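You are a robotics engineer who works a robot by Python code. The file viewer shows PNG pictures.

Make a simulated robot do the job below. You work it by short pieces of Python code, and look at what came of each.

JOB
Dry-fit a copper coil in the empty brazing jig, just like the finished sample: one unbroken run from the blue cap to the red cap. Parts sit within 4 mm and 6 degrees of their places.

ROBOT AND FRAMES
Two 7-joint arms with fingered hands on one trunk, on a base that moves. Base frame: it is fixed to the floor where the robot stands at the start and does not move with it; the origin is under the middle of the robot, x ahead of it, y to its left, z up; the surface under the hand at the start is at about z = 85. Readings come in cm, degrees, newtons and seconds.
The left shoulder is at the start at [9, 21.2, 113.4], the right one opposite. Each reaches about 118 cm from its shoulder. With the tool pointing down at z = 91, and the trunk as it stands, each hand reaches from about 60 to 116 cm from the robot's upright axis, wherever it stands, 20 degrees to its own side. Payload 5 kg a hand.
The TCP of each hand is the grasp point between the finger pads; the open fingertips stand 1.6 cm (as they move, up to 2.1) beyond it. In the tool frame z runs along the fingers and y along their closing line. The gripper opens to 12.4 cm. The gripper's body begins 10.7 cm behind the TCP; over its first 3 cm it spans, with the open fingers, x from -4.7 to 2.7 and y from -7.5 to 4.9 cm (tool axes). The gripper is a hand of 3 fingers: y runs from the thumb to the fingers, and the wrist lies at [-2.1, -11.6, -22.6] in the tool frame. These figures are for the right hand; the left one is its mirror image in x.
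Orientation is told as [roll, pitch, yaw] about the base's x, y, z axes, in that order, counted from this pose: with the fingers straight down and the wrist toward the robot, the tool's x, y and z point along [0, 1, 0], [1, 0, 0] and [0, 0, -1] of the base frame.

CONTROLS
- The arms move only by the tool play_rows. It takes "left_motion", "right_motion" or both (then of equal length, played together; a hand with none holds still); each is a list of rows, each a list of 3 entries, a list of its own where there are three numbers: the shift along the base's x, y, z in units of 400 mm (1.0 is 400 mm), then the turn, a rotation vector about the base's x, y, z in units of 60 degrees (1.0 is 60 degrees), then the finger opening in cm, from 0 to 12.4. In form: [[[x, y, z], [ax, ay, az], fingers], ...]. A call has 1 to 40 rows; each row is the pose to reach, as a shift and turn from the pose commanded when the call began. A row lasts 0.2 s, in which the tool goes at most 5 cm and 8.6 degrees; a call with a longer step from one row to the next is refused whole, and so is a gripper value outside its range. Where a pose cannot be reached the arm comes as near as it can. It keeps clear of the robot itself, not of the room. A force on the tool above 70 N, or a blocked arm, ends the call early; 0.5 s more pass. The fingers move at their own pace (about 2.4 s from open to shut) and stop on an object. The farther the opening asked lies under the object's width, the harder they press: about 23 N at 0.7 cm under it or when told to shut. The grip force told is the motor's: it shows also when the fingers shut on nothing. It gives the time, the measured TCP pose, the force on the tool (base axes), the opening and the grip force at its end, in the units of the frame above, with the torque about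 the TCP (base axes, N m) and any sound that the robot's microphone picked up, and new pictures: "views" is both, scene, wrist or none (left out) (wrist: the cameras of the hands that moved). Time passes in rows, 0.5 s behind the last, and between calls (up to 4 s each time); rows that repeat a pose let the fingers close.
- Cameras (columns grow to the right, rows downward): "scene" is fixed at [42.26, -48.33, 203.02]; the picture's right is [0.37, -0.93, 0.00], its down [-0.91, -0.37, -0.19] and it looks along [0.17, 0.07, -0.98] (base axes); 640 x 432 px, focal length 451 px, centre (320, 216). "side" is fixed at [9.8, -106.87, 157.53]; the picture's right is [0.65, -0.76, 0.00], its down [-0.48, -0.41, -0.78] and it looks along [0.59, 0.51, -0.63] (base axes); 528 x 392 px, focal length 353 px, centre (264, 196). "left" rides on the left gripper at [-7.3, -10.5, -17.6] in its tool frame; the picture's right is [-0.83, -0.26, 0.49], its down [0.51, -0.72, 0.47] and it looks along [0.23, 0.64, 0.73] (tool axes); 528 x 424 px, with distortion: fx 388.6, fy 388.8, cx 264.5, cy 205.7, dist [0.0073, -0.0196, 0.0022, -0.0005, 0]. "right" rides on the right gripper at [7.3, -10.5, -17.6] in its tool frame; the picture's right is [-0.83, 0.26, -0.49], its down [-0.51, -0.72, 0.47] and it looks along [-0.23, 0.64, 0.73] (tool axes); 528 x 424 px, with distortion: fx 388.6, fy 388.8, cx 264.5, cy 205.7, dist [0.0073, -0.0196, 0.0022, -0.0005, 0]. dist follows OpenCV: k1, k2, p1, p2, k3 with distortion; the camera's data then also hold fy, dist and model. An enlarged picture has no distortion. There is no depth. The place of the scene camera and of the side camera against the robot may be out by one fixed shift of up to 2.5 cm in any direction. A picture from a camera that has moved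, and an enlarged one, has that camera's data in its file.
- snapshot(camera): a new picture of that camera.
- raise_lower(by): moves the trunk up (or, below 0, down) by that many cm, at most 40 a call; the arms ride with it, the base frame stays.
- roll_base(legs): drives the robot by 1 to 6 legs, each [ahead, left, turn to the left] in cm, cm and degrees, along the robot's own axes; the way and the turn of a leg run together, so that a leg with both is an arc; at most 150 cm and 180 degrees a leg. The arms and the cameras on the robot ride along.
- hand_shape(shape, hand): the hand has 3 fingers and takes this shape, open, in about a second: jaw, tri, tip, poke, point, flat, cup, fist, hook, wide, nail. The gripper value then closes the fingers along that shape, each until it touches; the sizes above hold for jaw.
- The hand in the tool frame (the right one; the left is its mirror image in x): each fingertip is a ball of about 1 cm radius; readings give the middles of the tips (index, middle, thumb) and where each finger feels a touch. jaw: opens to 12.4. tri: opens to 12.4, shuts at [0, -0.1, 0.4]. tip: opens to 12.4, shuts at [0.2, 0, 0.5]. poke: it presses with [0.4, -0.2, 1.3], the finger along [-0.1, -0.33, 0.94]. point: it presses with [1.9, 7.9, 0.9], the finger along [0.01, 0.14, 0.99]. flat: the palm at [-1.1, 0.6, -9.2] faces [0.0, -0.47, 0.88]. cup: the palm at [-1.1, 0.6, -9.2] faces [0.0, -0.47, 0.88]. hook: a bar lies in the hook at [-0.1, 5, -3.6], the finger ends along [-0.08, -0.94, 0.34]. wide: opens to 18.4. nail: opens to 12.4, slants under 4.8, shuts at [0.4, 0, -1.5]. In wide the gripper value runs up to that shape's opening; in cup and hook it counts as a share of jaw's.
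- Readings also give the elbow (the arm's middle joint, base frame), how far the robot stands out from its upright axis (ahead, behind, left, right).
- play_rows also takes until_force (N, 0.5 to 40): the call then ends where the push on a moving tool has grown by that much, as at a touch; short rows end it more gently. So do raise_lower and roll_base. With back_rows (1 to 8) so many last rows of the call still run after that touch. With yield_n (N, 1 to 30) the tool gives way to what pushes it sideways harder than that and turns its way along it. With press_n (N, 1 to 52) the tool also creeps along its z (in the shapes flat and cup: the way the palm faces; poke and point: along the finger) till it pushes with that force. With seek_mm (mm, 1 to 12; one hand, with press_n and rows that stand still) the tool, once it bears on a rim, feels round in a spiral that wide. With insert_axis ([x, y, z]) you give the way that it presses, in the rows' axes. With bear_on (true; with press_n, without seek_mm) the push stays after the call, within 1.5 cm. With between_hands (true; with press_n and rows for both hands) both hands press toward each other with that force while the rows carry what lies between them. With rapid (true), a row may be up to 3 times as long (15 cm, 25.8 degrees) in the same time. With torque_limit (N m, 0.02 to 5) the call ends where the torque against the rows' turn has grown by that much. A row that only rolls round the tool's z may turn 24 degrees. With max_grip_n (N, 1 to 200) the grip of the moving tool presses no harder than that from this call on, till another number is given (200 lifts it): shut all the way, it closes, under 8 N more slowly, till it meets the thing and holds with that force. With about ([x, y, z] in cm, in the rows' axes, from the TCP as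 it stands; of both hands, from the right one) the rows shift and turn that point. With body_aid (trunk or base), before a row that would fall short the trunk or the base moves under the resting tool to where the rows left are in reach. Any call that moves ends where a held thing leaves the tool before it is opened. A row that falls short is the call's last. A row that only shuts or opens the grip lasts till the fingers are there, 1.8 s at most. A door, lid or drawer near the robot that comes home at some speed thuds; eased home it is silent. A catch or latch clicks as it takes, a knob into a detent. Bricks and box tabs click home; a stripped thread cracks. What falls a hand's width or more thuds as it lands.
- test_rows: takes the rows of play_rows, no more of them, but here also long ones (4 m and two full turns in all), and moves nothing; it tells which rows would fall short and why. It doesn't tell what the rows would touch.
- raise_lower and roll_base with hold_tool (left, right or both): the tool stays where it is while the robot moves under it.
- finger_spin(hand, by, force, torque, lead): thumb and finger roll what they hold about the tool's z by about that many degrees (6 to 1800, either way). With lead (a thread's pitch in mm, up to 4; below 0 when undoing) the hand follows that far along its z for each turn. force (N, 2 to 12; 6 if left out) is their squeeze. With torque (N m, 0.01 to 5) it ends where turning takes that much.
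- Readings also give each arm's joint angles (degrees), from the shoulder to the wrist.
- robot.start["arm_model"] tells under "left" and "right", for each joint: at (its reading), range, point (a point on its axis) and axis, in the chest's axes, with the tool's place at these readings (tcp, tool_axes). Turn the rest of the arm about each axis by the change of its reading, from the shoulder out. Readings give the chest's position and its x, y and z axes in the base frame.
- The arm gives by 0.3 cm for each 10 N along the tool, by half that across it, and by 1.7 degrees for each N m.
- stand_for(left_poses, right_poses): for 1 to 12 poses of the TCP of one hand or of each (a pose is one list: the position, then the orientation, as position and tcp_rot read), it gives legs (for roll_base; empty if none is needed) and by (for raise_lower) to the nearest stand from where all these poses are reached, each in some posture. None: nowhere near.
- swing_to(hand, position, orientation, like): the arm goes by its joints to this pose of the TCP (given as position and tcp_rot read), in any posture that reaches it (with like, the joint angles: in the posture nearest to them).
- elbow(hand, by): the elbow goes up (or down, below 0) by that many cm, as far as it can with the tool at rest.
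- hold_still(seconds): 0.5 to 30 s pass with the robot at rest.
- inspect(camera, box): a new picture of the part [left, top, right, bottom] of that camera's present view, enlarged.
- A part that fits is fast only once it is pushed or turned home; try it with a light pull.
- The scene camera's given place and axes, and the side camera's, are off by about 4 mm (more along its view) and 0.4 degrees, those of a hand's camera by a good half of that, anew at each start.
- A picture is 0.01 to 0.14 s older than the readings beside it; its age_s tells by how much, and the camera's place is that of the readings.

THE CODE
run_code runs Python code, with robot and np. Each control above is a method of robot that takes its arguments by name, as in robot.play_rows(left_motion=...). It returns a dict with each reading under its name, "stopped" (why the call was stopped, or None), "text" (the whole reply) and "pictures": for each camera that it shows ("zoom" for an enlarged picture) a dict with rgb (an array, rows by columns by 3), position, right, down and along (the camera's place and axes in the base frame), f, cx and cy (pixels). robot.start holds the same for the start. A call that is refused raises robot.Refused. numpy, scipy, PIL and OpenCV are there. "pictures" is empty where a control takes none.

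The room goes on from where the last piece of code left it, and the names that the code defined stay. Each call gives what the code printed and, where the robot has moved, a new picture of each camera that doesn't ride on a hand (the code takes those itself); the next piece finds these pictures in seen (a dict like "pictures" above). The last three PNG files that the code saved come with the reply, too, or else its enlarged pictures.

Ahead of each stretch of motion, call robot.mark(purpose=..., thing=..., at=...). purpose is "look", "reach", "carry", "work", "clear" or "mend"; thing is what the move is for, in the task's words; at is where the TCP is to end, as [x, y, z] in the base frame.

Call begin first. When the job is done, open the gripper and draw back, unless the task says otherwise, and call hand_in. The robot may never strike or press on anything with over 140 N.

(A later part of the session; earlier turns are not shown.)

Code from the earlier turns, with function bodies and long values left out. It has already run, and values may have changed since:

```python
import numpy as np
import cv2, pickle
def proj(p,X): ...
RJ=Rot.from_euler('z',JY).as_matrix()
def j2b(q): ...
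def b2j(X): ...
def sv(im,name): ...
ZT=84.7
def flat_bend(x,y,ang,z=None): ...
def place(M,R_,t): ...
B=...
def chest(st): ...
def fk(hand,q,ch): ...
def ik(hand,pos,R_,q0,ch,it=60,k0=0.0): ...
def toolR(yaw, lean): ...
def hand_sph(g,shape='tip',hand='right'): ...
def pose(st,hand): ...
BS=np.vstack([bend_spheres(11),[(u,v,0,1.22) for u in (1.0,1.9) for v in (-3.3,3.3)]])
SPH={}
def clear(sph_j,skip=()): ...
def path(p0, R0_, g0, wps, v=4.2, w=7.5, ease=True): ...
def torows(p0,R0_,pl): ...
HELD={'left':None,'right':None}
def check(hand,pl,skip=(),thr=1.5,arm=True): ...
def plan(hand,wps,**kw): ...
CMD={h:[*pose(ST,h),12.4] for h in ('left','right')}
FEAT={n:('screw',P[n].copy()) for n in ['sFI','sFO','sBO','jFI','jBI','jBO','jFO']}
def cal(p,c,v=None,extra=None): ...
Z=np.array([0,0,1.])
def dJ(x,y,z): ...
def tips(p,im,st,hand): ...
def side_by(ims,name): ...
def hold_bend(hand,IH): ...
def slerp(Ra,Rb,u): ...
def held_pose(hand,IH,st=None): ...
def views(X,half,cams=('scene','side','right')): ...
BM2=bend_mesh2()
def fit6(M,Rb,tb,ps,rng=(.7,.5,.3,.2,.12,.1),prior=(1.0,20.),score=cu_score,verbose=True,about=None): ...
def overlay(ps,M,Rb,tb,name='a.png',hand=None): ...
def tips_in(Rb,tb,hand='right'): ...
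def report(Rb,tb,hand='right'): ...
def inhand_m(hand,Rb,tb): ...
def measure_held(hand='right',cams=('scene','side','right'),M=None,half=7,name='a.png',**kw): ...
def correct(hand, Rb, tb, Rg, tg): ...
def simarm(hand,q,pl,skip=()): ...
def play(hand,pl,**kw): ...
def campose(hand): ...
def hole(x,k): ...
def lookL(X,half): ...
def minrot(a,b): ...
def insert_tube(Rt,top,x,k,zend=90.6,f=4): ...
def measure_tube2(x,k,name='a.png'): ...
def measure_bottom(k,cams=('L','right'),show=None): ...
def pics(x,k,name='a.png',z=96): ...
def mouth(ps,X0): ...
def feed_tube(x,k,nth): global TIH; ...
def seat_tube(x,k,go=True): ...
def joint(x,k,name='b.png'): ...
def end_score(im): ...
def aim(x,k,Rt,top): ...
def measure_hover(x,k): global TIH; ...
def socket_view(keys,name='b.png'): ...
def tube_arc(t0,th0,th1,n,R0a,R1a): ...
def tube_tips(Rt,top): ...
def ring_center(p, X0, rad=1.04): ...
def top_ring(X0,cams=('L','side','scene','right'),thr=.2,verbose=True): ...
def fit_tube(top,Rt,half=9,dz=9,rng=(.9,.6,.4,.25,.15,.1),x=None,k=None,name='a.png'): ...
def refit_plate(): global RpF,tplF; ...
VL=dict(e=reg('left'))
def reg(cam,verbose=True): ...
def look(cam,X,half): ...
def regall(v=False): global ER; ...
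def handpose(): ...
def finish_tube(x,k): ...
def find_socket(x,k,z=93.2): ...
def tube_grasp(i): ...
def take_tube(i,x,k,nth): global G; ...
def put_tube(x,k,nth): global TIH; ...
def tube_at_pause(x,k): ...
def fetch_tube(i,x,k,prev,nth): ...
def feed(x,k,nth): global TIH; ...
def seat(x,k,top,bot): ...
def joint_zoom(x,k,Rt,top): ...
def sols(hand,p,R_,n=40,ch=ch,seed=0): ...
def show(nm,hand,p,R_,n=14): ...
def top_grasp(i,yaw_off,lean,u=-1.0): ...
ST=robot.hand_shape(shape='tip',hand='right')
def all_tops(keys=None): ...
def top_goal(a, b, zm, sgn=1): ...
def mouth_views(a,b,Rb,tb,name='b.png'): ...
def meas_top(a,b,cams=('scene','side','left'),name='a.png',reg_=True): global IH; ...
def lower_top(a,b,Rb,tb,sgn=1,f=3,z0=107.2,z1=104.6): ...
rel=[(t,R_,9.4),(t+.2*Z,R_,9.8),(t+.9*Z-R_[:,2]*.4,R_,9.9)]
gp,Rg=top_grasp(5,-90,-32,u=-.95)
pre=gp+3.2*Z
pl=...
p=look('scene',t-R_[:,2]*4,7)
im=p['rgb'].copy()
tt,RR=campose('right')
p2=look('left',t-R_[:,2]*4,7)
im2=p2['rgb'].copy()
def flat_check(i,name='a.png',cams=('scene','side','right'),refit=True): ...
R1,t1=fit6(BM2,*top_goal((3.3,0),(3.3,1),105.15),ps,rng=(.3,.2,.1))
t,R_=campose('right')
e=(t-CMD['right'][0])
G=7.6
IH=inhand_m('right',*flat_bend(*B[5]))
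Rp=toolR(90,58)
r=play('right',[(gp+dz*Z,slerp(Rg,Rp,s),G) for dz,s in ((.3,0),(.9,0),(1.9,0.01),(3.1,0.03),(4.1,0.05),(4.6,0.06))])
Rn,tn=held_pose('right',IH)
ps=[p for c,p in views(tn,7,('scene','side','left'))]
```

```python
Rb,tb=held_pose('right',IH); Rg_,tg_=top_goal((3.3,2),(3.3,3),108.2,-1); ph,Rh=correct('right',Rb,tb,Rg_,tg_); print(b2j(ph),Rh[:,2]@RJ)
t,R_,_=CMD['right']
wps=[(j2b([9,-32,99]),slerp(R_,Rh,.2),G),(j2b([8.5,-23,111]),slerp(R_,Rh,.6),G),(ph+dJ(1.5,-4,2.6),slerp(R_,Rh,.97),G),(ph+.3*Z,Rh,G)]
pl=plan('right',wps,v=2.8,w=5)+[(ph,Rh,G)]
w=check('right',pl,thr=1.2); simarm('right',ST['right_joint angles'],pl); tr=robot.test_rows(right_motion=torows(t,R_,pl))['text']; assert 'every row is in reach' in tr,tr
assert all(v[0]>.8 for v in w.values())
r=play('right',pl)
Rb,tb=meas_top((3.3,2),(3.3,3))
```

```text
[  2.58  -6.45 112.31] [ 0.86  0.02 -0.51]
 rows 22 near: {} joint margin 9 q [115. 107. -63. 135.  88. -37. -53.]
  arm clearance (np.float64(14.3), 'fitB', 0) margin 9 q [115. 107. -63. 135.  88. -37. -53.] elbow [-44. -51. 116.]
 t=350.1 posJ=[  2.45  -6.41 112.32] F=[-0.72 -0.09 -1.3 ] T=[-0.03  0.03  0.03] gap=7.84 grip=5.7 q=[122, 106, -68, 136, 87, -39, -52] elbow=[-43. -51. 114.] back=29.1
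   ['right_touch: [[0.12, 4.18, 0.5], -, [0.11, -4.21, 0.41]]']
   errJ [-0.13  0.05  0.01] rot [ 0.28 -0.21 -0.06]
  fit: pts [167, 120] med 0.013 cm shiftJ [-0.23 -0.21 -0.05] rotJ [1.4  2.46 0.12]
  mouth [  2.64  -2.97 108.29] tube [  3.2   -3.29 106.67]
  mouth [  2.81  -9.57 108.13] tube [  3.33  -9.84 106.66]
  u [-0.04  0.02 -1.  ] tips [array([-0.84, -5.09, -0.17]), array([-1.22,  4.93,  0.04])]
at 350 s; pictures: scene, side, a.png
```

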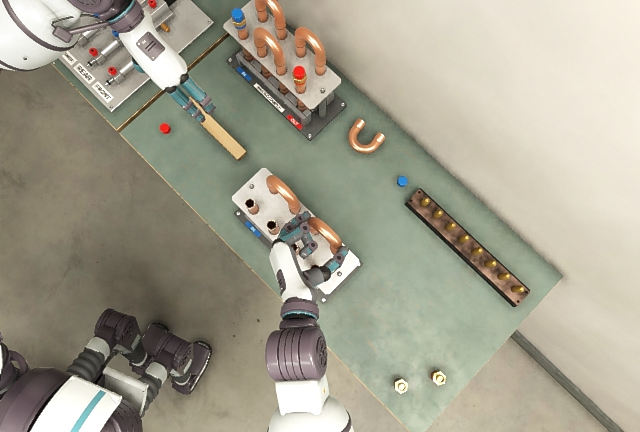

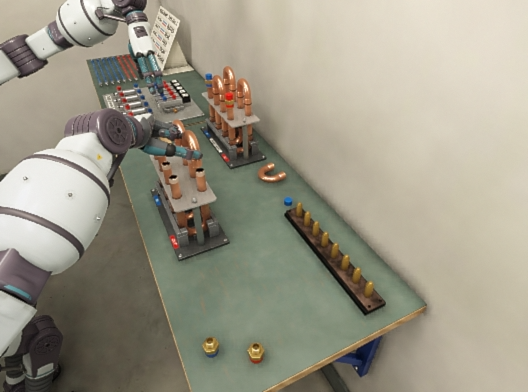

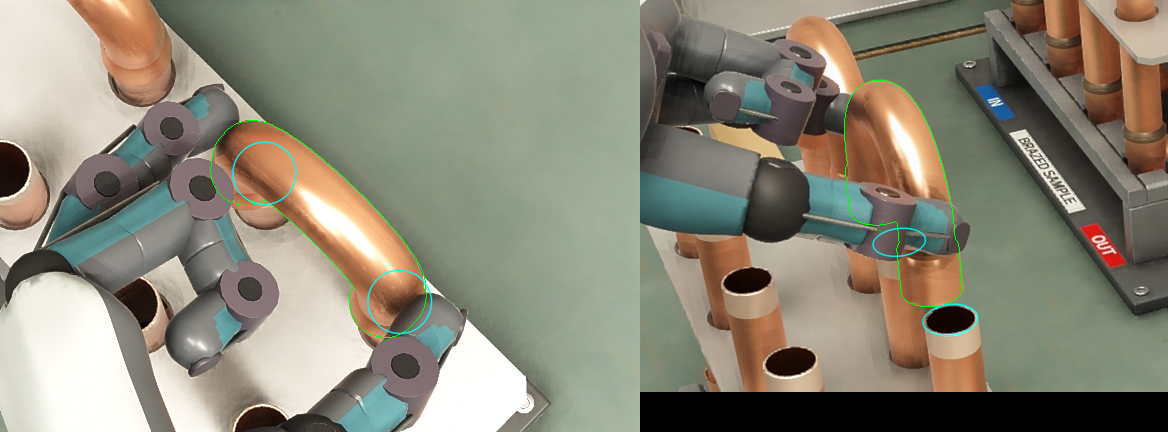

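```python
print(FEAT.keys())
ER=reg('right',True)
Rb,tb=meas_top((3.3,2),(3.3,3),cams=('scene','side','right'))
```

```text
dict_keys(['sFI', 'sFO', 'sBO', 'jFI', 'jBI', 'jBO', 'jFO', 'jIN', 'jOUT', 'sIN', 'sOUT'])
  fit: pts [165, 118, 176] med 0.019 cm shiftJ [-0.01 -0.01 -0.  ] rotJ [-2.69  0.16  0.03]
  mouth [  2.62  -3.12 108.14] tube [  3.2   -3.29 106.67]
  mouth [  2.8   -9.71 108.28] tube [  3.33  -9.84 106.66]
  u [-0.04 -0.02 -1.  ] tips [array([-1.08, -5.05, -0.17]), array([-0.99,  4.97,  0.03])]
at 350 s; pictures: a.png
```

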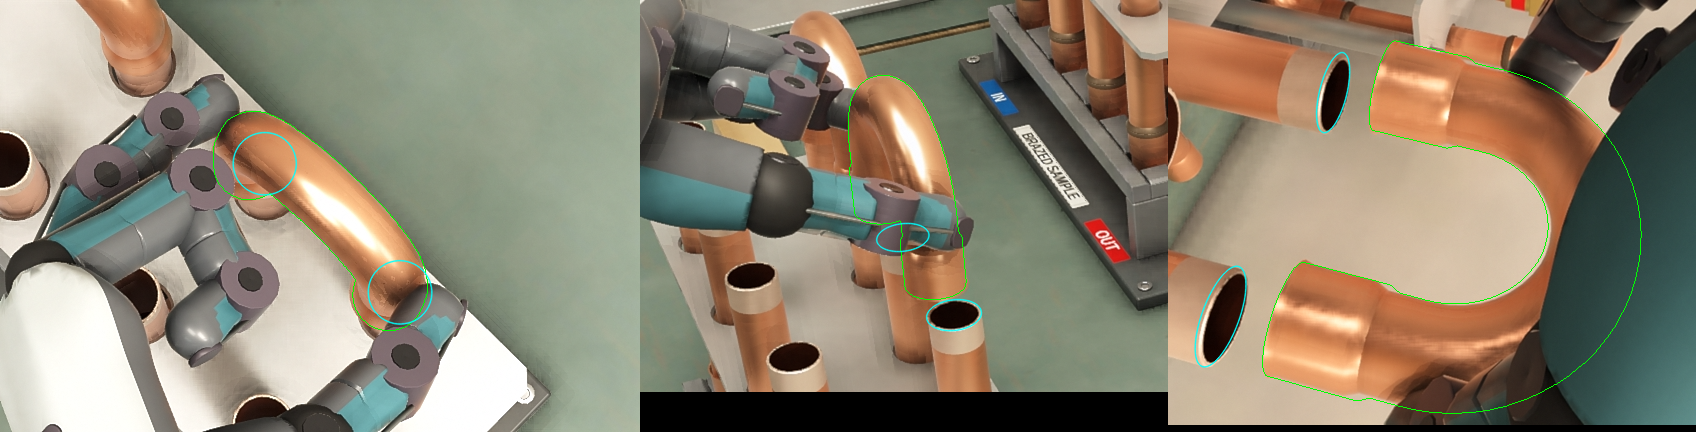

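```python
robot.mark(purpose='work',thing='push the second top return bend onto tubes B3 and B4',at=j2b([3,-6.6,109.3]).tolist())
Rg_,tg_=top_goal((3.3,2),(3.3,3),107.3,-1); p0,Rh=correct('right',Rb,tb,Rg_,tg_)
r=play('right',plan('right',[(p0,Rh,G)],v=.35,w=1.0,ease=False))
Rb,tb=meas_top((3.3,2),(3.3,3),cams=('scene','side','right'))
```

```text
t=351.2 posJ=[  2.89  -6.58 111.41] F=[-0.49 -0.64 -0.9 ] T=[ 0.   -0.01  0.01] gap=7.83 grip=5.7 q=[121, 108, -71, 136, 83, -34, -51] elbow=[-45. -51. 115.] back=29.0
   ['right_touch: [[0.08, 4.19, 0.53], -, [0.17, -4.26, 0.41]]']
   errJ [-0.07  0.12  0.02] rot [ 0.12 -0.05 -0.09]
  fit: pts [168, 120, 164] med 0.014 cm shiftJ [0.08 0.02 0.05] rotJ [ 0.86 -0.2   0.11]
  mouth [  3.22  -3.22 107.3 ] tube [  3.2   -3.29 106.67]
  mouth [  3.37  -9.82 107.22] tube [  3.33  -9.84 106.66]
  u [ 0.    0.01 -1.  ] tips [array([-0.95, -5.05, -0.11]), array([-1.01,  4.97,  0.11])]
at 351 s; pictures: scene, side, a.png
```

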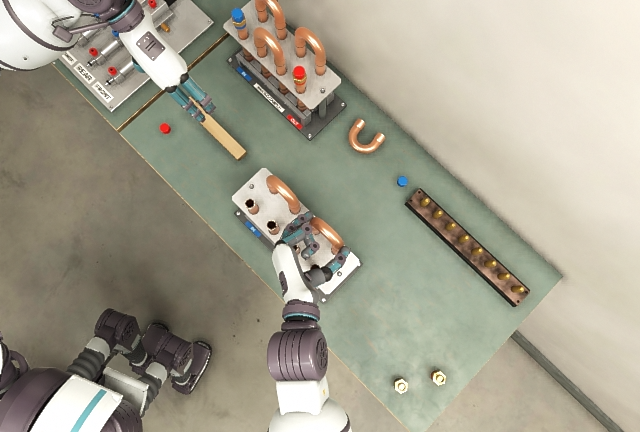

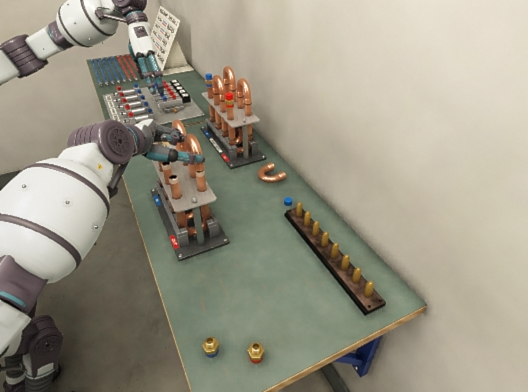

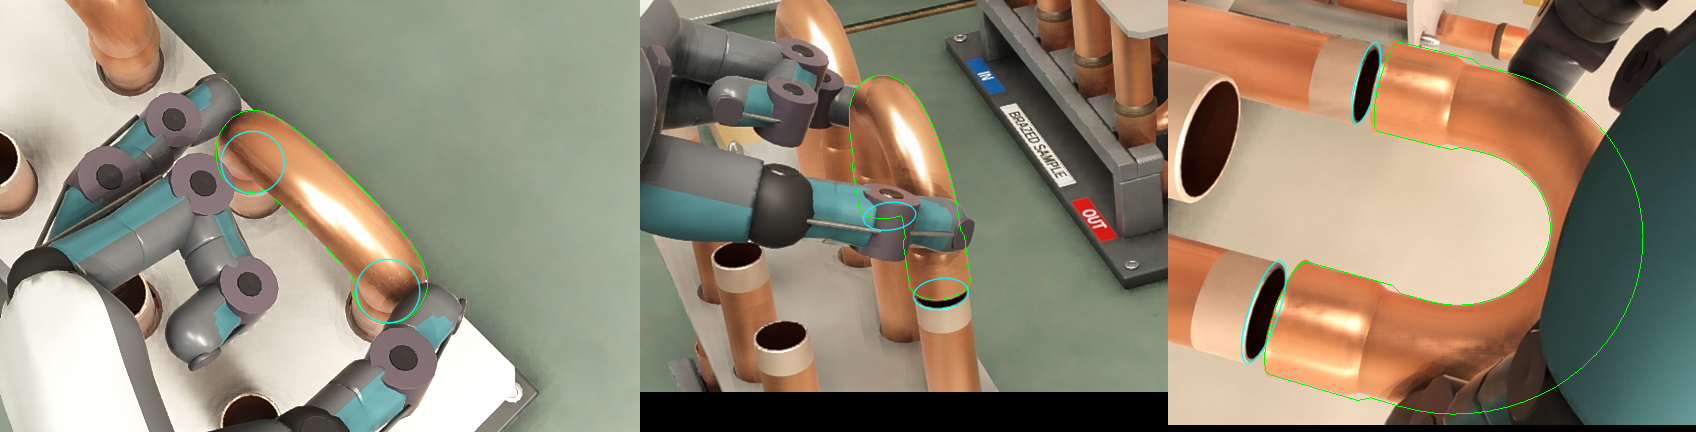

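```python
r=lower_top((3.3,2),(3.3,3),Rb,tb,-1,z0=107.05)
Rb,tb=meas_top((3.3,2),(3.3,3),cams=('scene','side','right'))
```

```text
t=354.0 posJ=[  2.87  -6.64 109.29] F=[ 0.16 -0.37  0.9 ] T=[-0.01 -0.   -0.03] gap=7.8 grip=6.2 q=[119, 108, -72, 137, 80, -32, -50] elbow=[-45. -51. 115.] back=29.0
   ['right_touch: [[0.13, 4.21, 0.47], -, [0.18, -4.21, 0.39]]', "stopped in row 12 (right hand): the force on the tool changed by as much as was asked; the commanded pose now lies on the row's line, as far along as the tool got"]
   errJ [-0.07  0.06  0.56] rot [ 0.21 -0.24 -0.  ]
  fit: pts [179, 115, 149] med 0.013 cm shiftJ [0.06 0.06 0.  ] rotJ [ 0.97  0.38 -0.06]
  mouth [  3.2   -3.16 105.14] tube [  3.2   -3.29 106.67]
  mouth [  3.35  -9.75 105.02] tube [  3.33  -9.84 106.66]
  u [-0.    0.02 -1.  ] tips [array([-0.86, -5.01, -0.03]), array([-1.09,  5.01,  0.17])]
at 354 s; pictures: scene, side, a.png
```

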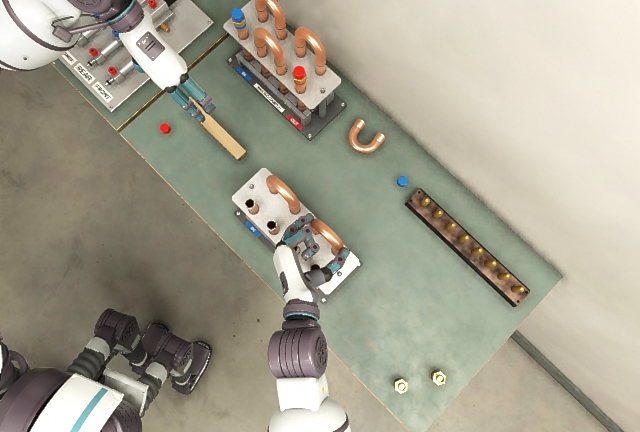

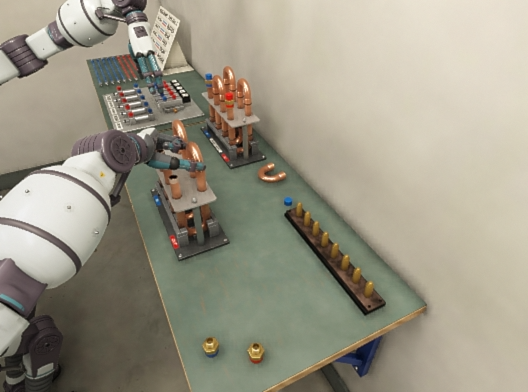

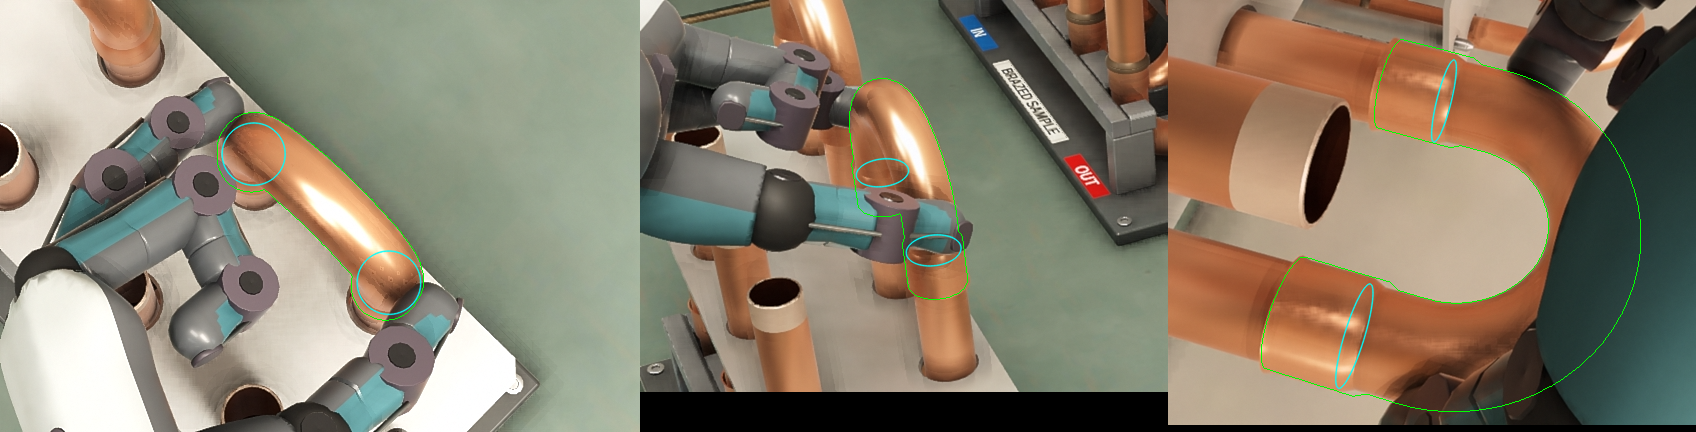

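```python
SPH['top2']=np.c_[b2j(BS[:,:3]@Rb.T+tb),BS[:,3]]
def armclear(pts,skip=()):
    W=np.array([[*b2j(pts[3]+(pts[5]-pts[3])*u),rr] for u,rr in zip(np.linspace(0,.85,7),[7,6.5,7,8.3,8.3,7.5,6])]+[[*b2j(pts[1]+(pts[3]-pts[1])*u),7] for u in (.6,.8)])
    return min((round(float(d.min()),1),n) for n,d in clear(W,skip).items())
def sweep(hand,p,R_,q0,ch=None,step=6):
    ch=ch or chest(ST); q,err,m,pts=ik(hand,p,R_,q0,ch,60,0); out=[]
    if err>.3: return []
    for sg in (1,-1):
        qq=q.copy(); prev=None
        for i in range(30):
            pp,Rq,pts,axs=fk(hand,qq,ch); J=np.vstack([np.cross(axs,pp-pts).T/30,axs.T]); n=np.linalg.svd(J)[2][-1]
            if prev is None: n=n*sg
            elif n@prev<0: n=-n
            prev=n; qq,err,m,pts=ik(hand,p,R_,qq+n*step*2,ch,10,0)
            if err>.3 or m<1: break
            out.append((armclear(pts),round(m),np.round(qq).astype(int).tolist(),np.round(b2j(pts[3])).astype(int).tolist()))
    return sorted(out,key=lambda o:-o[3][2])
for a in (0,15,30,40,50):
    gp,Rg=top_grasp(1,90,a); s_=hand_sph(9.4,'tip'); W=np.c_[b2j(s_[:,:3]@Rg.T+gp),s_[:,3]]
    print(a,'hand',sorted((round(float(d.min()),1),n) for n,d in clear(W,('b1','table')).items())[:3])
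    o=sweep('right',gp,Rg,[120,67,-80,80,110,-50,-70])
    for x in o[::max(1,len(o)//7)][:6]: print('    ',x)
```

```text
z eq 86.60  z nail 86.29
0 hand [(-1.7, 'wall'), (3.3, 'samplebase'), (3.8, 'sample')]
     ((-0.0, 'top2'), 1, [139, 41, -136, 48, 163, -69, -91], [-7, -16, 120])
     ((-0.8, 'top2'), 16, [133, 44, -119, 48, 148, -72, -85], [-7, -18, 117])
     ((-1.5, 'top2'), 29, [126, 46, -102, 48, 135, -75, -81], [-7, -19, 114])
     ((-2.6, 'top2'), 33, [115, 46, -75, 48, 115, -82, -76], [-7, -19, 108])
     ((-3.6, 'T3.3_3'), 27, [108, 43, -57, 48, 102, -88, -74], [-7, -18, 105])
     ((-5.2, 'postO'), 21, [102, 40, -40, 48, 89, -94, -73], [-8, -16, 101])
 z eq 86.59  z nail 86.46
15 hand [(3.3, 'samplebase'), (3.9, 'sample'), (4.3, 'wall')]
     ((0.7, 'top2'), 3, [147, 48, -141, 66, 161, -48, -97], [-10, -22, 124])
     ((-0.1, 'top2'), 25, [136, 53, -118, 66, 139, -53, -86], [-10, -26, 118])
     ((-0.8, 'top2'), 42, [122, 55, -92, 66, 122, -60, -79], [-10, -27, 112])
     ((-3.4, 'plate'), 43, [102, 52, -56, 66, 101, -72, -74], [-11, -25, 103])
     ((-7.3, 'plate'), 31, [91, 44, -30, 66, 83, -84, -73], [-11, -21, 96])
     ((-7.0, 'T3.3_3'), 18, [86, 32, -7, 66, 64, -97, -77], [-11, -14, 91])
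 z eq 86.54  z nail 86.54
30 hand [(3.3, 'samplebase'), (4.0, 'sample'), (7.5, 'capB')]
     ((-1.4, 'top1'), 9, [146, -3, 132, 79, -77, -75, -163], [-11, 13, 129])
     ((-0.7, 'top2'), 15, [146, 57, -132, 79, 144, -33, -95], [-12, -29, 121])
     ((-1.0, 'top2'), 39, [131, 61, -108, 79, 125, -39, -85], [-13, -31, 115])
     ((-1.7, 'plate'), 58, [108, 62, -74, 79, 106, -50, -77], [-14, -31, 107])
     ((-4.7, 'plate'), 55, [92, 57, -47, 79, 93, -60, -75], [-14, -30, 100])
     ((-7.3, 'T-3.3_0'), 4, [97, -6, 55, 79, -5, -111, -123], [-13, 15, 93])
 z eq 86.50  z nail 86.53
40 hand [(3.3, 'samplebase'), (4.0, 'sample'), (6.8, 'plate')]
     ((-1.1, 'top2'), 1, [154, 56, -146, 86, 162, -18, -116], [-13, -29, 124])
     ((-1.0, 'top2'), 23, [141, 63, -124, 86, 130, -24, -92], [-14, -32, 118])
     ((-1.1, 'top2'), 46, [124, 66, -100, 86, 113, -31, -83], [-15, -34, 113])
     ((-3.4, 'plate'), 58, [99, 64, -65, 86, 98, -42, -78], [-16, -34, 104])
     ((-6.3, 'plate'), 58, [83, 58, -38, 86, 86, -53, -77], [-17, -31, 97])
     ((-8.5, 'T3.3_1'), 8, [92, -8, 54, 86, 3, -107, -128], [-16, 16, 89])
 z eq 86.44  z nail 86.48
50 hand [(3.2, 'plate'), (3.3, 'samplebase'), (4.1, 'sample')]
     ((-2.6, 'top2'), 7, [150, 62, -139, 91, 157, -9, -121], [-15, -33, 121])
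     ((-2.3, 'top2'), 30, [135, 67, -117, 91, 117, -15, -89], [-16, -35, 115])
     ((-7.1, 'T-3.3_0'), 5, [117, -18, 94, 91, -26, -98, -165], [-14, 25, 107])
     ((-6.2, 'plate'), 53, [84, 64, -48, 91, 87, -37, -79], [-18, -35, 100])
     ((-8.3, 'T-3.3_0'), 9, [97, -14, 66, 91, -2, -104, -143], [-17, 21, 93])
     ((-8.4, 'postO'), 53, [66, 42, -7, 91, 68, -62, -86], [-20, -25, 85])
at 354 s; pictures: none, as the robot has not moved
```

```python
ch0=chest(ST)
def chs(ah,rt): return ch0[0],ch0[1]+np.array([ah,-rt,0])
for ah,rt in ((0,12),(0,18),(0,24),(5,18)):
    for a in (0,15,30):
        gp,Rg=j2b([30.8,6.5,86.55]),toolR(98,a)
        o=sweep('right',gp,Rg,[120,67,-80,80,110,-50,-70],chs(ah,rt))
        print(ah,rt,a,[(x[0],x[3]) for z in (120,113,106) for x in [min([y for y in o if y[3][1]<-20] or o,key=lambda y:abs(y[3][2]-z))]])
# true forearm outline against the model
t,R_=pose(ST,'right'); _,_,pts,axs=fk('right',ST['right_joint angles'],ch0)
ims=[]
for c in ('scene','side'):
    p=cal(robot.snapshot(camera=c)['pictures'][c],c); im=p['rgb'].copy()
    for u,rr in list(zip(np.linspace(0,.85,7),[7,6.5,7,8.3,8.3,7.5,6]))+[(1,6)]:
        Xw=pts[3]+(pts[5]-pts[3])*u; uv=proj(p,Xw)[0]; d=(Xw-p['position'])@p['along']; cv2.circle(im,(int(uv[0]),int(uv[1])),int(rr*p['f']/d),(255,0,0),1)
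    ims.append(im)
side_by(ims,'a.png')
```

```text
0 12 0 [((5.0, 'top2'), [-2, -27, 121]), ((4.6, 'top2'), [-2, -29, 114]), ((3.1, 'plate'), [-2, -29, 107])]
0 12 15 [((5.1, 'top2'), [-4, -33, 121]), ((4.6, 'plate'), [-4, -35, 112]), ((2.5, 'plate'), [-4, -35, 107])]
0 12 30 [((3.5, 'top2'), [-6, -37, 121]), ((3.5, 'plate'), [-6, -39, 114]), ((1.1, 'plate'), [-7, -39, 107])]
0 18 0 [((5.0, 'wall'), [1, -31, 121]), ((5.0, 'wall'), [1, -33, 114]), ((4.9, 'plate'), [1, -33, 107])]
0 18 15 [((6.9, 'top2'), [-1, -37, 120]), ((6.6, 'plate'), [-1, -38, 113]), ((4.6, 'plate'), [-1, -38, 107])]
0 18 30 [((5.4, 'top2'), [-2, -40, 121]), ((4.3, 'plate'), [-3, -42, 113]), ((2.7, 'plate'), [-3, -42, 107])]
0 24 0 [((4.6, 'wall'), [4, -35, 120]), ((4.6, 'wall'), [4, -36, 112]), ((4.6, 'wall'), [3, -36, 107])]
0 24 15 [((8.7, 'top2'), [2, -39, 121]), ((8.1, 'plate'), [2, -41, 113]), ((6.6, 'plate'), [2, -41, 107])]
0 24 30 [((6.7, 'top2'), [1, -43, 119]), ((5.9, 'plate'), [1, -44, 113]), ((4.4, 'plate'), [1, -45, 107])]
5 18 0 [((4.6, 'wall'), [4, -35, 120]), ((4.6, 'wall'), [4, -36, 112]), ((4.6, 'wall'), [3, -36, 107])]
5 18 15 [((8.5, 'top2'), [2, -39, 121]), ((7.8, 'plate'), [2, -40, 113]), ((5.4, 'plate'), [1, -40, 105])]
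5 18 30 [((6.4, 'top2'), [0, -42, 121]), ((5.4, 'plate'), [0, -44, 113]), ((3.2, 'plate'), [-1, -44, 105])]
at 354 s; pictures: a.png
```

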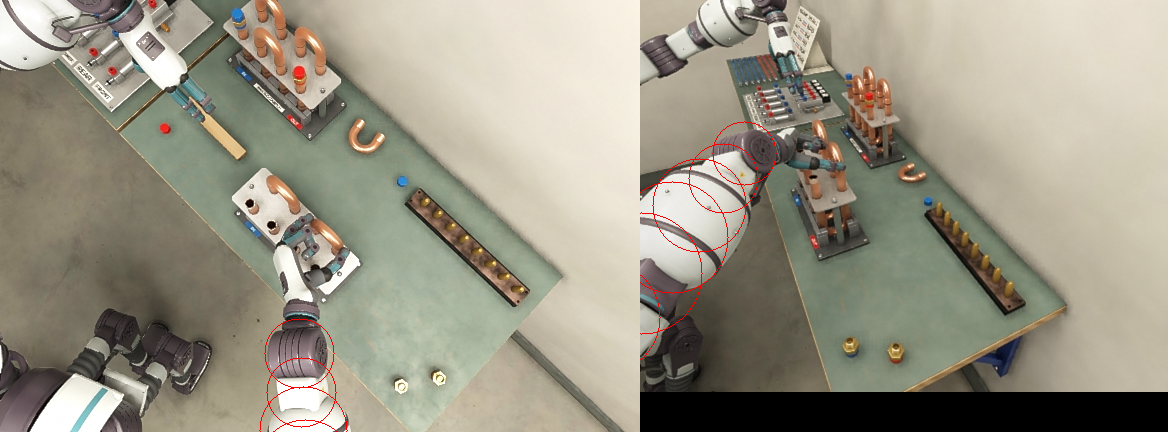

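```python
t,R_,_=CMD['right']; HELD['right']=None
rel=[(t,R_,9.2),(t+.2*Z,R_,9.5),(t+1.0*Z,R_,9.6)]
pl=path(*rel[-1],[(t+dJ(.5,0,5),R_,9.8),(j2b([8,-1,119]),toolR(93,45),10)])
check('right',pl,thr=1.5); simarm('right',ST['right_joint angles'],pl); tr=robot.test_rows(right_motion=torows(t,R_,rel+pl))['text']; assert 'every row is in reach' in tr,tr
robot.mark(purpose='clear',thing='second top return bend',at=pl[-1][0].tolist())
r=play('right',rel+pl)
robot.mark(purpose='reach',thing='third top return bend',at=j2b([30.5,6.5,86.5]).tolist())
ST=robot.roll_base(legs=[[0,-17,0]],hold_tool='left'); print(ST['text'])
```

```text
rows 5 near: {'top2': (1.2, 'row0', 'hand0')} joint margin 8 q [122.  86. -56. 119.  97. -63. -49.]
  arm clearance (np.float64(20.1), 'top2', 4) margin 8 q [122.  86. -56. 119.  97. -63. -49.] elbow [-28. -45. 115.]
 t=357.0 posJ=[  7.96  -1.01 119.  ] F=[0.34 0.47 0.6 ] T=[-0.02 -0.02 -0.02] gap=9.71 grip=0.1 q=[122, 86, -56, 119, 97, -63, -48] elbow=[-28. -45. 115.] back=29.1
   errJ [-0.04 -0.01  0.  ] rot [ 0.01 -0.2  -0.11]
time: 360.9
left_position: [70.68, -6.48, 113.17]
left_tcp_rot: [-0.3, -0.1, -108.2]
left_ft_force: [0.3, 0.6, 0.4]
left_ft_torque: [-0.02, 0.04, 0.02]
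left_finger_gap: 12.2
left_grip_force: 0.1
left_shape: jaw
left_fingertips: [[-0.82, 6.96, 0.42], [1.59, 7.21, 0.47], [0.0, -7.3, 0.21]]
left_joint angles: [126.3, 35.9, -64.8, 80.0, 120.3, -97.0, -54.2]
left_elbow: [45.21, 28.82, 115.99]
right_position: [61.64, -59.97, 118.87]
right_tcp_rot: [-45.3, 0.1, 69.9]
right_ft_force: [0.4, -0.4, -0.9]
right_ft_torque: [0.02, -0.02, 0.04]
right_finger_gap: 9.71
right_grip_force: 0.2
right_shape: tip
right_fingertips: [[0.0, 5.86, 0.59], [-1.34, -0.45, -5.69], [0.0, -6.08, 0.24]]
right_joint angles: [122.2, 85.6, -56.0, 118.9, 96.8, -63.0, -48.4]
right_elbow: [11.54, -86.4, 114.6]
trunk travel left (down, up): [-32.0, 24.3]
robot x, y, heading: [-4.06, -17.82, 0.0]
stands out: [86.8, 29.0, 56.0, 76.8]
chest position: [3.1, -17.86, 114.02]
chest axes: [[0.8289, -0.001, -0.5595], [0.0014, 1.0, 0.0004], [0.5595, -0.0011, 0.8289]]
stops so far: 2
at 361 s; pictures: scene, side
```

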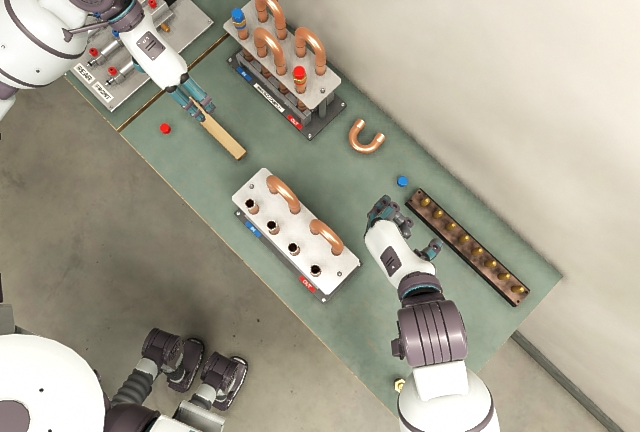

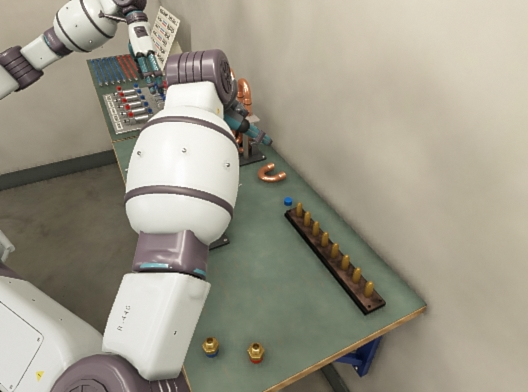

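```python
t,R_=pose(ST,'right'); t2,R2=campose('right'); CMD['right']=[(t+t2)/2,slerp(R_,R2,.5),10]
tl,Rl=pose(ST,'left'); CMD['left']=[tl,Rl,CMD['left'][2]]
VL['e']=reg('left',True); ER=reg('right',True)
Rb1,tb1=flat_bend(*B[1]); ps=[p for c,p in views(tb1,8,('scene','side','right'))]
R2,t2=fit6(BM2,Rb1,tb1,ps[:2],rng=(.3,.2,.1),prior=(.3,2.)); print(b2j(t2),np.degrees(np.arctan2(*(R2[:,0]@RJ)[[1,0]])))
overlay(ps,BM2,Rb1,tb1)
p=look('scene',t,9); im=p['rgb'].copy(); tips(p,im,ST,'right'); sv(im,'b.png')
gp,Rg=top_grasp(1,90,32,u=-1.0); pre=gp+3.2*Z
pl=plan('right',[(j2b([25,-6,106]),slerp(CMD['right'][1],Rg,.8),10),(pre+dJ(0,-1,4),Rg,10),(pre,Rg,10)])
check('right',pl+[(gp,Rg,9.3)],thr=3.0,skip=('b1',)); q1=simarm('right',ST['right_joint angles'],pl+[(gp,Rg,9.3)]); print(robot.test_rows(right_motion=torows(*CMD['right'][:2],pl))['text'])
for X_,ln in ((21,-23),(19,-23),(19,-15)):
    q,err,m,pts=ik('right',j2b([X_,1,89]),toolR(92,ln),q1,chest(ST),30,.02); print(X_,ln,np.round(q),round(err,2),armclear(pts),b2j(pts[3]),b2j(pts[5]))
q,err,m,pts=ik('right',j2b([-3.2,0,109.5]),toolR(90,-15),q,chest(ST),30,.02); print(np.round(q),round(err,2),armclear(pts),b2j(pts[3]),b2j(pts[5]))
```

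```text
reg left {'jBI': 0.5, 'jFO': 0.3, 'jIN': 0.2, 'jOUT': 0.6} e [-0.15 -0.1  -0.  ] [-0.05  0.02 -0.02]
  reg right {'sFI': 0.4, 'sFO': 0.3, 'sBO': 0.1, 'sIN': 0.2, 'sOUT': 0.5} e [-0.09  0.07 -0.01] [0.08 0.09 0.02]
  fit: pts [328, 369] med 0.019 cm shiftJ [-0.11  0.07 -0.05] rotJ [-0.09 -1.34 -0.59]
[31.63  6.75 86.13] 7.409583544849863
 z eq 86.53  z nail 86.54
 rows 13 near: {'table': (0.1, 'row12', 'hand0'), 'plate': (2.1, 'row12', 'arm4')} joint margin 26 q [103.  53. -68.  91.  83. -49. -53.]
  arm clearance (np.float64(0.8), 'plate', 12) margin 26 q [103.  53. -68.  91.  83. -49. -53.] elbow [ -4. -42. 103.]
every row is in reach
right fingertips at the last pose, as now bent (base frame): [[87.1, -39.0, 89.4], [83.4, -44.6, 95.3], [83.9, -50.6, 89.5]]
21 -23 [108.  48. -67.  72. 117. -86. -40.] 0.0 (5.5, 'plate') [ -2.33 -37.63 104.55] [ 32.18 -10.2  108.93]
19 -23 [107.  50. -66.  76. 118. -84. -38.] 0.0 (5.6, 'plate') [ -3.03 -39.16 104.36] [ 30.18 -10.2  108.93]
19 -15 [106.  53. -66.  82. 113. -79. -39.] 0.0 (5.4, 'plate') [ -3.95 -41.21 104.73] [ 27.31 -10.3  110.24]
[117.  65. -58. 117. 120. -80.  -6.] 0.0 (11.9, 'top2') [ -8.49 -49.52 112.05] [  4.71 -11.58 130.74]
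at 361 s; pictures: scene, side, a.png, b.png
```

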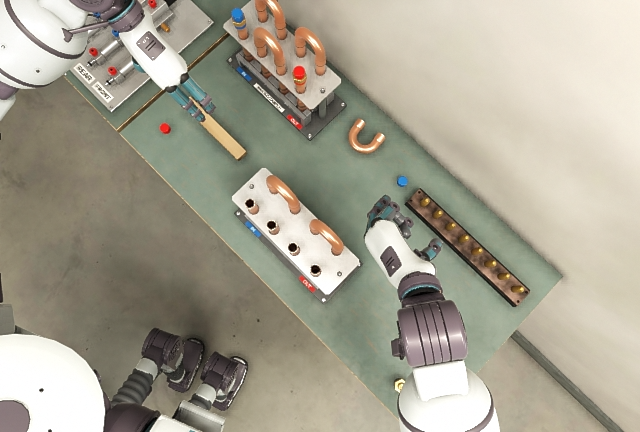

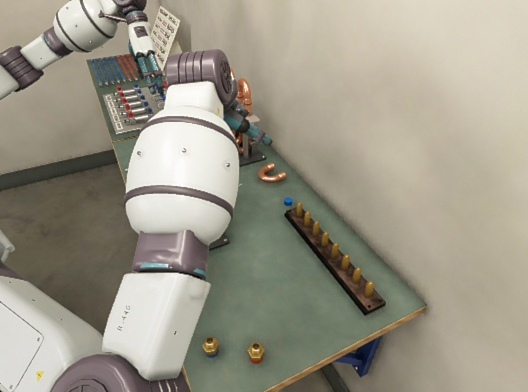

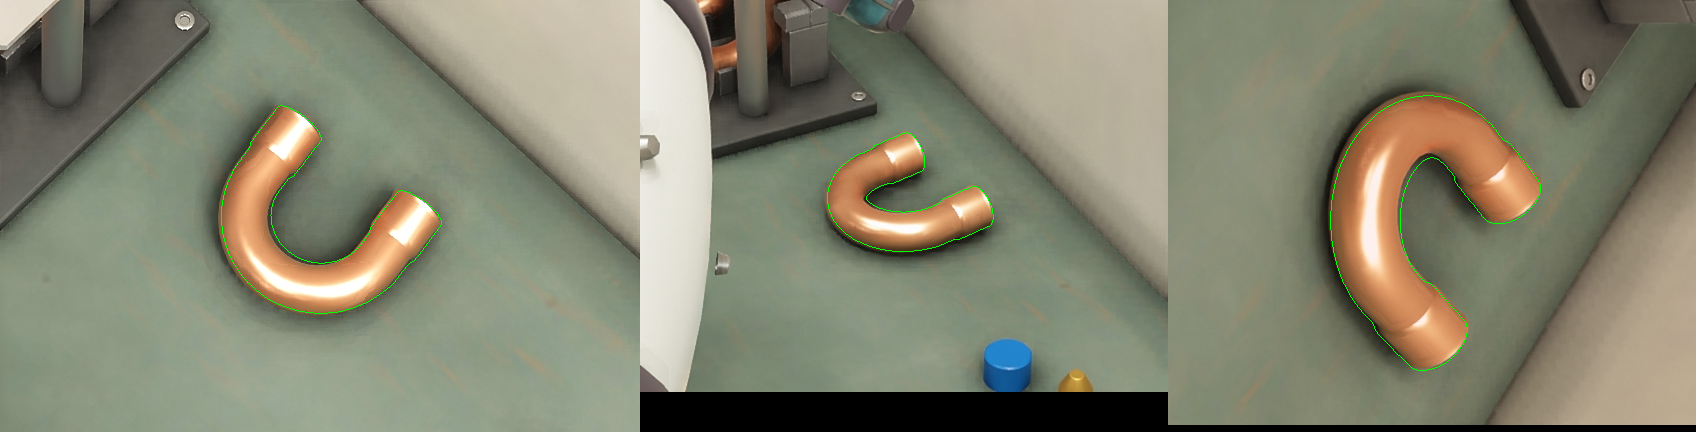

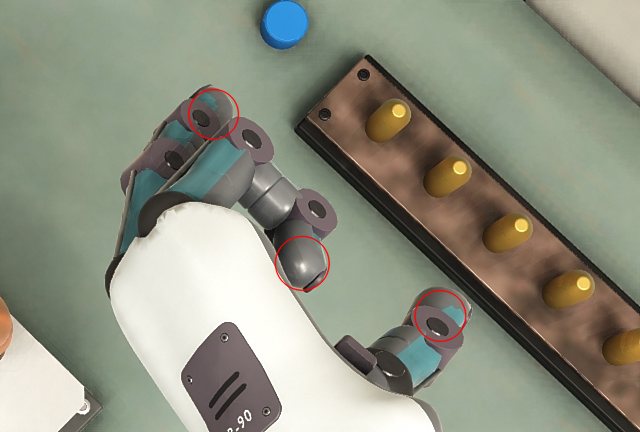

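```python
B[1]=np.array([31.66,6.74,7.6]); gp,Rg=top_grasp(1,90,30,u=-1.0); pre=gp+3.2*Z
ST=robot.elbow(hand='right',by=13); print(ST['right_joint angles'],b2j(ST['right_elbow']),b2j(ST['right_position']))
pl=plan('right',[(j2b([26,-5,106]),slerp(CMD['right'][1],Rg,.9),10),(pre+dJ(0,-1,4),Rg,10),(pre,Rg,10)])
q=ST['right_joint angles']; w=(99,)
for p_,Rq,g in pl+[(gp,Rg,9.3)]:
    q,err,m,pts=ik('right',p_,Rq,q,chest(ST),8,.02); w=min(w,armclear(pts))
print(w,np.round(q),b2j(pts[3])); tr=robot.test_rows(right_motion=torows(*CMD['right'][:2],pl))['text']; assert 'every row is in reach' in tr,tr
assert w[0]>3
r=play('right',pl)
_,_,pts,_=fk('right',ST['right_joint angles'],chest(ST)); print('arm',armclear(pts))
flat_check(1,cams=('scene','right'))
```

```text
z eq 86.54  z nail 86.54
[136.1, 86.3, -71.3, 119.1, 97.3, -61.3, -48.6] [-22.08 -60.82 116.  ] [ 14.52 -16.58 119.  ]
(2.0, 'plate') [110.  54. -78.  90.  89. -45. -53.] [ -4.01 -41.43 106.79]
Traceback (most recent call last):
  File "code162", line 8, in <module>
    assert w[0]>3
           ^^^^^^
AssertionError
at 363 s; pictures: scene, side
```

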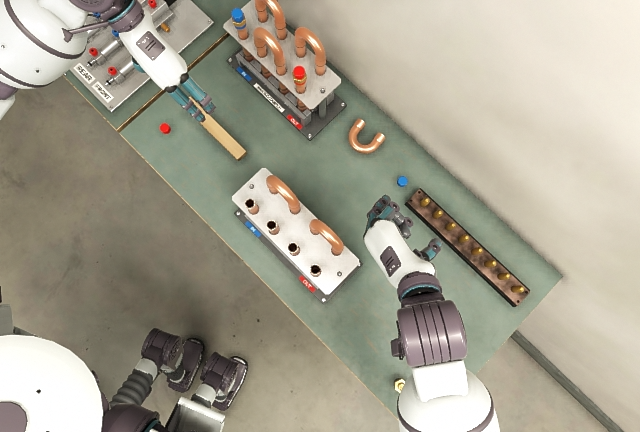

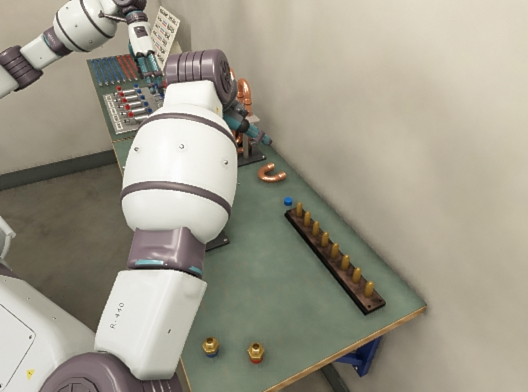

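```python
pre=gp+4*Z
pl=plan('right',[(j2b([26,-5,106]),slerp(CMD['right'][1],Rg,.9),10),(pre+dJ(0,-1,4),Rg,10),(pre,Rg,10)])
r=play('right',pl)
_,_,pts,_=fk('right',ST['right_joint angles'],chest(ST)); print('arm',armclear(pts))
q,err,m,pts=ik('right',gp,Rg,ST['right_joint angles'],chest(ST),20,.02); print('at grasp',armclear(pts),b2j(pts[3]))
flat_check(1,cams=('scene','right'))
side_by([look('left',j2b([8,-14,102]),12)['rgb'],look('scene',j2b([8,-16,102]),12)['rgb']],'b.png')
```

```text
t=365.6 posJ=[30.42  6.7  90.75] F=[-0.77  0.54 -0.4 ] T=[0.02 0.01 0.01] gap=9.71 grip=0.0 q=[118, 54, -84, 90, 92, -45, -52] elbow=[ -4. -42. 111.] back=29.0
   errJ [-0.01  0.    0.21] rot [-0.18 -0.13  0.09]
arm (4.7, 'plate')
at grasp (2.5, 'plate') [ -3.84 -41.53 108.52]
  fit: pts [23, 273] med 0.020 cm shiftJ [-0.07 -0.02  0.11] rotJ [-0.88 -2.68 -0.67]
[31.59  6.72 86.29] 6.990502669888592
[array([-0.83,  5.98,  4.06]), array([-0.98, -5.96,  4.41])]
at 366 s; pictures: scene, side, a.png, b.png
```

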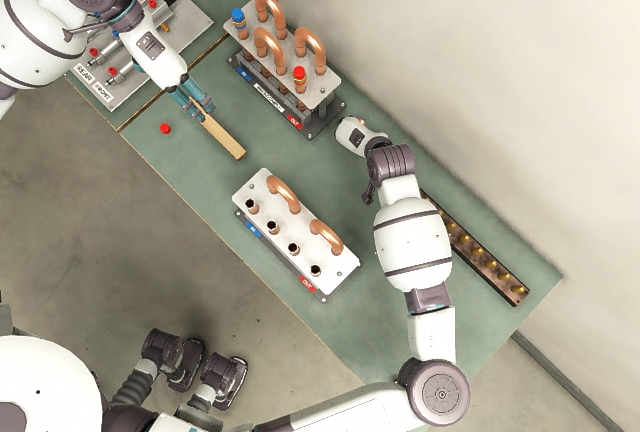

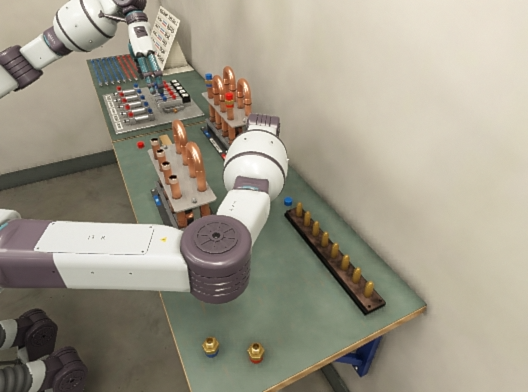

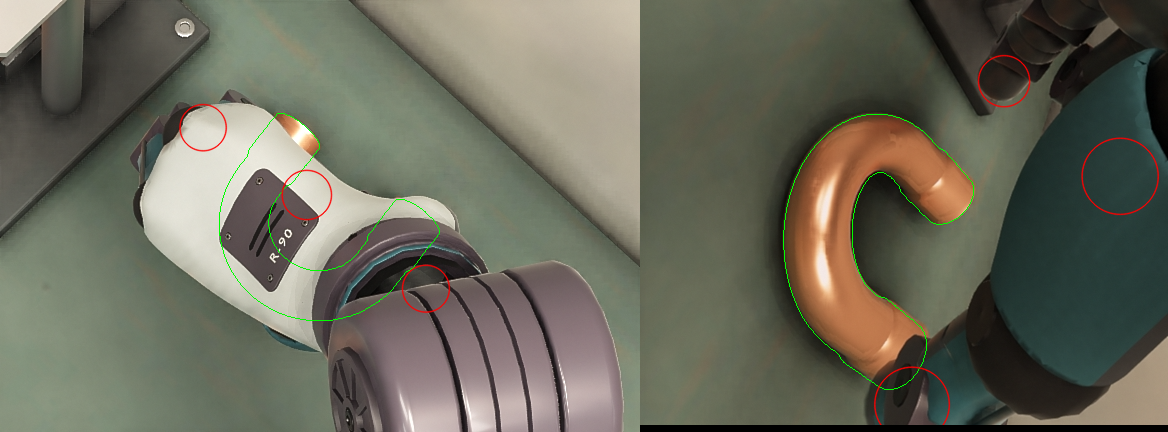

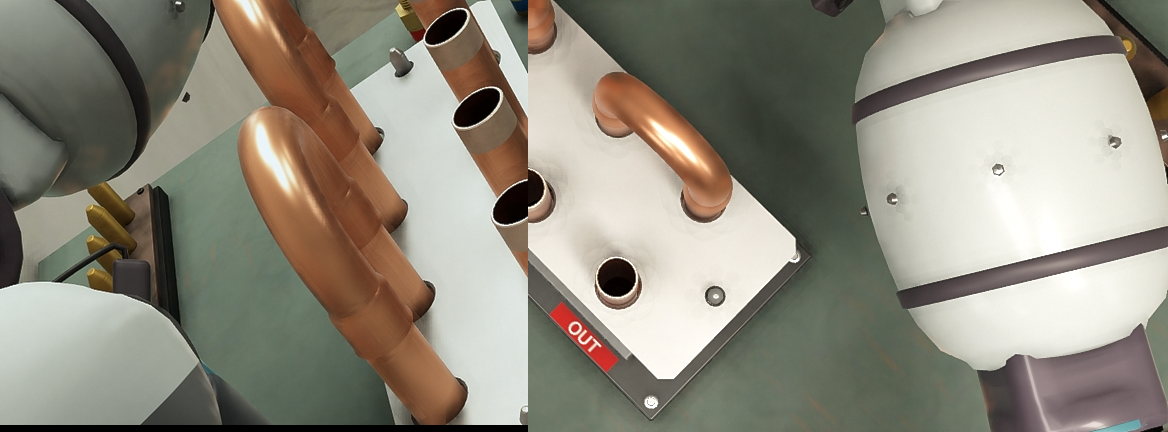

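```python
t,R_=handpose(); e=(t-CMD['right'][0]); print('err',e@RJ); CMD['right'][0]=CMD['right'][0]+(.5*e+.5*(pose(ST,'right')[0]-CMD['right'][0]))*.7
r=play('right',[(gp+2.5*Z,Rg,9.7),(gp+1.1*Z,Rg,9.4),(gp+.35*Z,Rg,9.3),(gp+.05*Z,Rg,9.3)],until_force=4)
print(tips_in(*flat_bend(*B[1])))
assert not r['stopped']
G=7.6; r=play('right',[(gp+.05*Z,Rg,G)]*3,max_grip_n=6); print(tips_in(*flat_bend(*B[1])))
assert 7.7<r['right_finger_gap']<9.0 and r['right_grip_force']>3
IH=inhand_m('right',*flat_bend(*B[1])); hold_bend('right',IH); SPH.pop('b1')
Rv=toolR(90,-29); pv=j2b([18.3,2,ZT+5.4])
pl=[(gp+.4*Z,Rg,G),(gp+1.2*Z,Rg,G)]; pl+=path(*pl[-1],[(gp+dJ(-2,-.5,4),slerp(Rg,Rv,.15),G),(pv+dJ(2,.5,1.5),slerp(Rg,Rv,.85),G),(pv,Rv,G)],v=2.6,w=5)
print([round(float(place(BM2,Rq@IH[0],p_+Rq@IH[1])[...,2].min()-ZT),1) for p_,Rq,g in pl])
w=check('right',pl[2:],thr=1.5); simarm('right',ST['right_joint angles'],pl); tr=robot.test_rows(right_motion=torows(*CMD['right'][:2],pl))['text']; assert 'every row is in reach' in tr,tr
assert all(v[0]>.3 for v in w.values())
robot.mark(purpose='carry',thing='third top return bend onto tubes F2 and F3',at=j2b([-3.3,0,109.4]).tolist())
r=play('right',pl)
regall(); Rb,tb=measure_held(cams=('scene','side','left')); report(Rb,tb)
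```

```text
err [-0.06  0.16  0.09]
 t=367.8 posJ=[30.22  6.8  86.72] F=[-0.78 -0.22  0.3 ] T=[-0.01 -0.02  0.01] gap=9.15 grip=0.0 q=[114, 54, -84, 90, 90, -42, -52] elbow=[ -4. -42. 109.] back=28.9
   errJ [-0.21  0.1   0.13] rot [-0.07 -0.21 -0.01]
[array([-1.21,  5.89,  0.07]), array([-1.25, -5.48,  0.37])]
 t=369.3 posJ=[30.25  6.78 86.75] F=[0.68 0.18 0.8 ] T=[-0.04  0.01  0.03] gap=8.1 grip=5.8 q=[114, 54, -84, 90, 91, -43, -52] elbow=[ -4. -42. 109.] back=28.9
   ['right_touch: [[-0.12, 4.11, 0.57], -, [-0.16, -4.27, 0.47]]']
   errJ [-0.18  0.08  0.16] rot [-0.07 -0.21 -0.01]
[array([-1.22,  5.02,  0.15]), array([-1.24, -4.82,  0.23])]
[0.2, 1.0, 1.4, 2.3, 2.9, 2.9, 2.8, 2.6, 2.5, 2.5, 2.4, 2.4, 2.3, 1.8, 1.1, 0.8]
 rows 14 near: {'table': (1.1, 'row13', 'held')} joint margin 31 q [111.  50. -74.  74. 125. -84. -36.]
  arm clearance (np.float64(2.7), 'plate', 0) margin 31 q [110.  50. -73.  74. 124. -84. -36.] elbow [ -3. -38. 107.]
 t=373.0 posJ=[18.1   2.11 90.18] F=[ 0.71 -0.13 -1.7 ] T=[-0.01 -0.    0.02] gap=8.07 grip=5.8 q=[116, 51, -82, 74, 130, -81, -38] elbow=[ -2. -39. 109.] back=29.0
   ['right_touch: [[-0.13, 4.05, 0.57], -, [-0.1, -4.21, 0.49]]']
   errJ [-0.2   0.11 -0.2 ] rot [-0.1   0.3  -0.11]
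  fit: pts [241, 171, 10] med 0.018 cm shiftJ [0.17 0.14 0.12] rotJ [-0.18 -2.67  0.12]
tips in bend frame [array([-1.21,  4.88,  0.02]), array([-1.21, -4.96,  0.06])] uJ [ 0.57 -0.   -0.82] vJ [ 0.  1. -0.] cJ [18.49  2.03 88.81] lowest 85.72
at 373 s; pictures: scene, side, a.png
```

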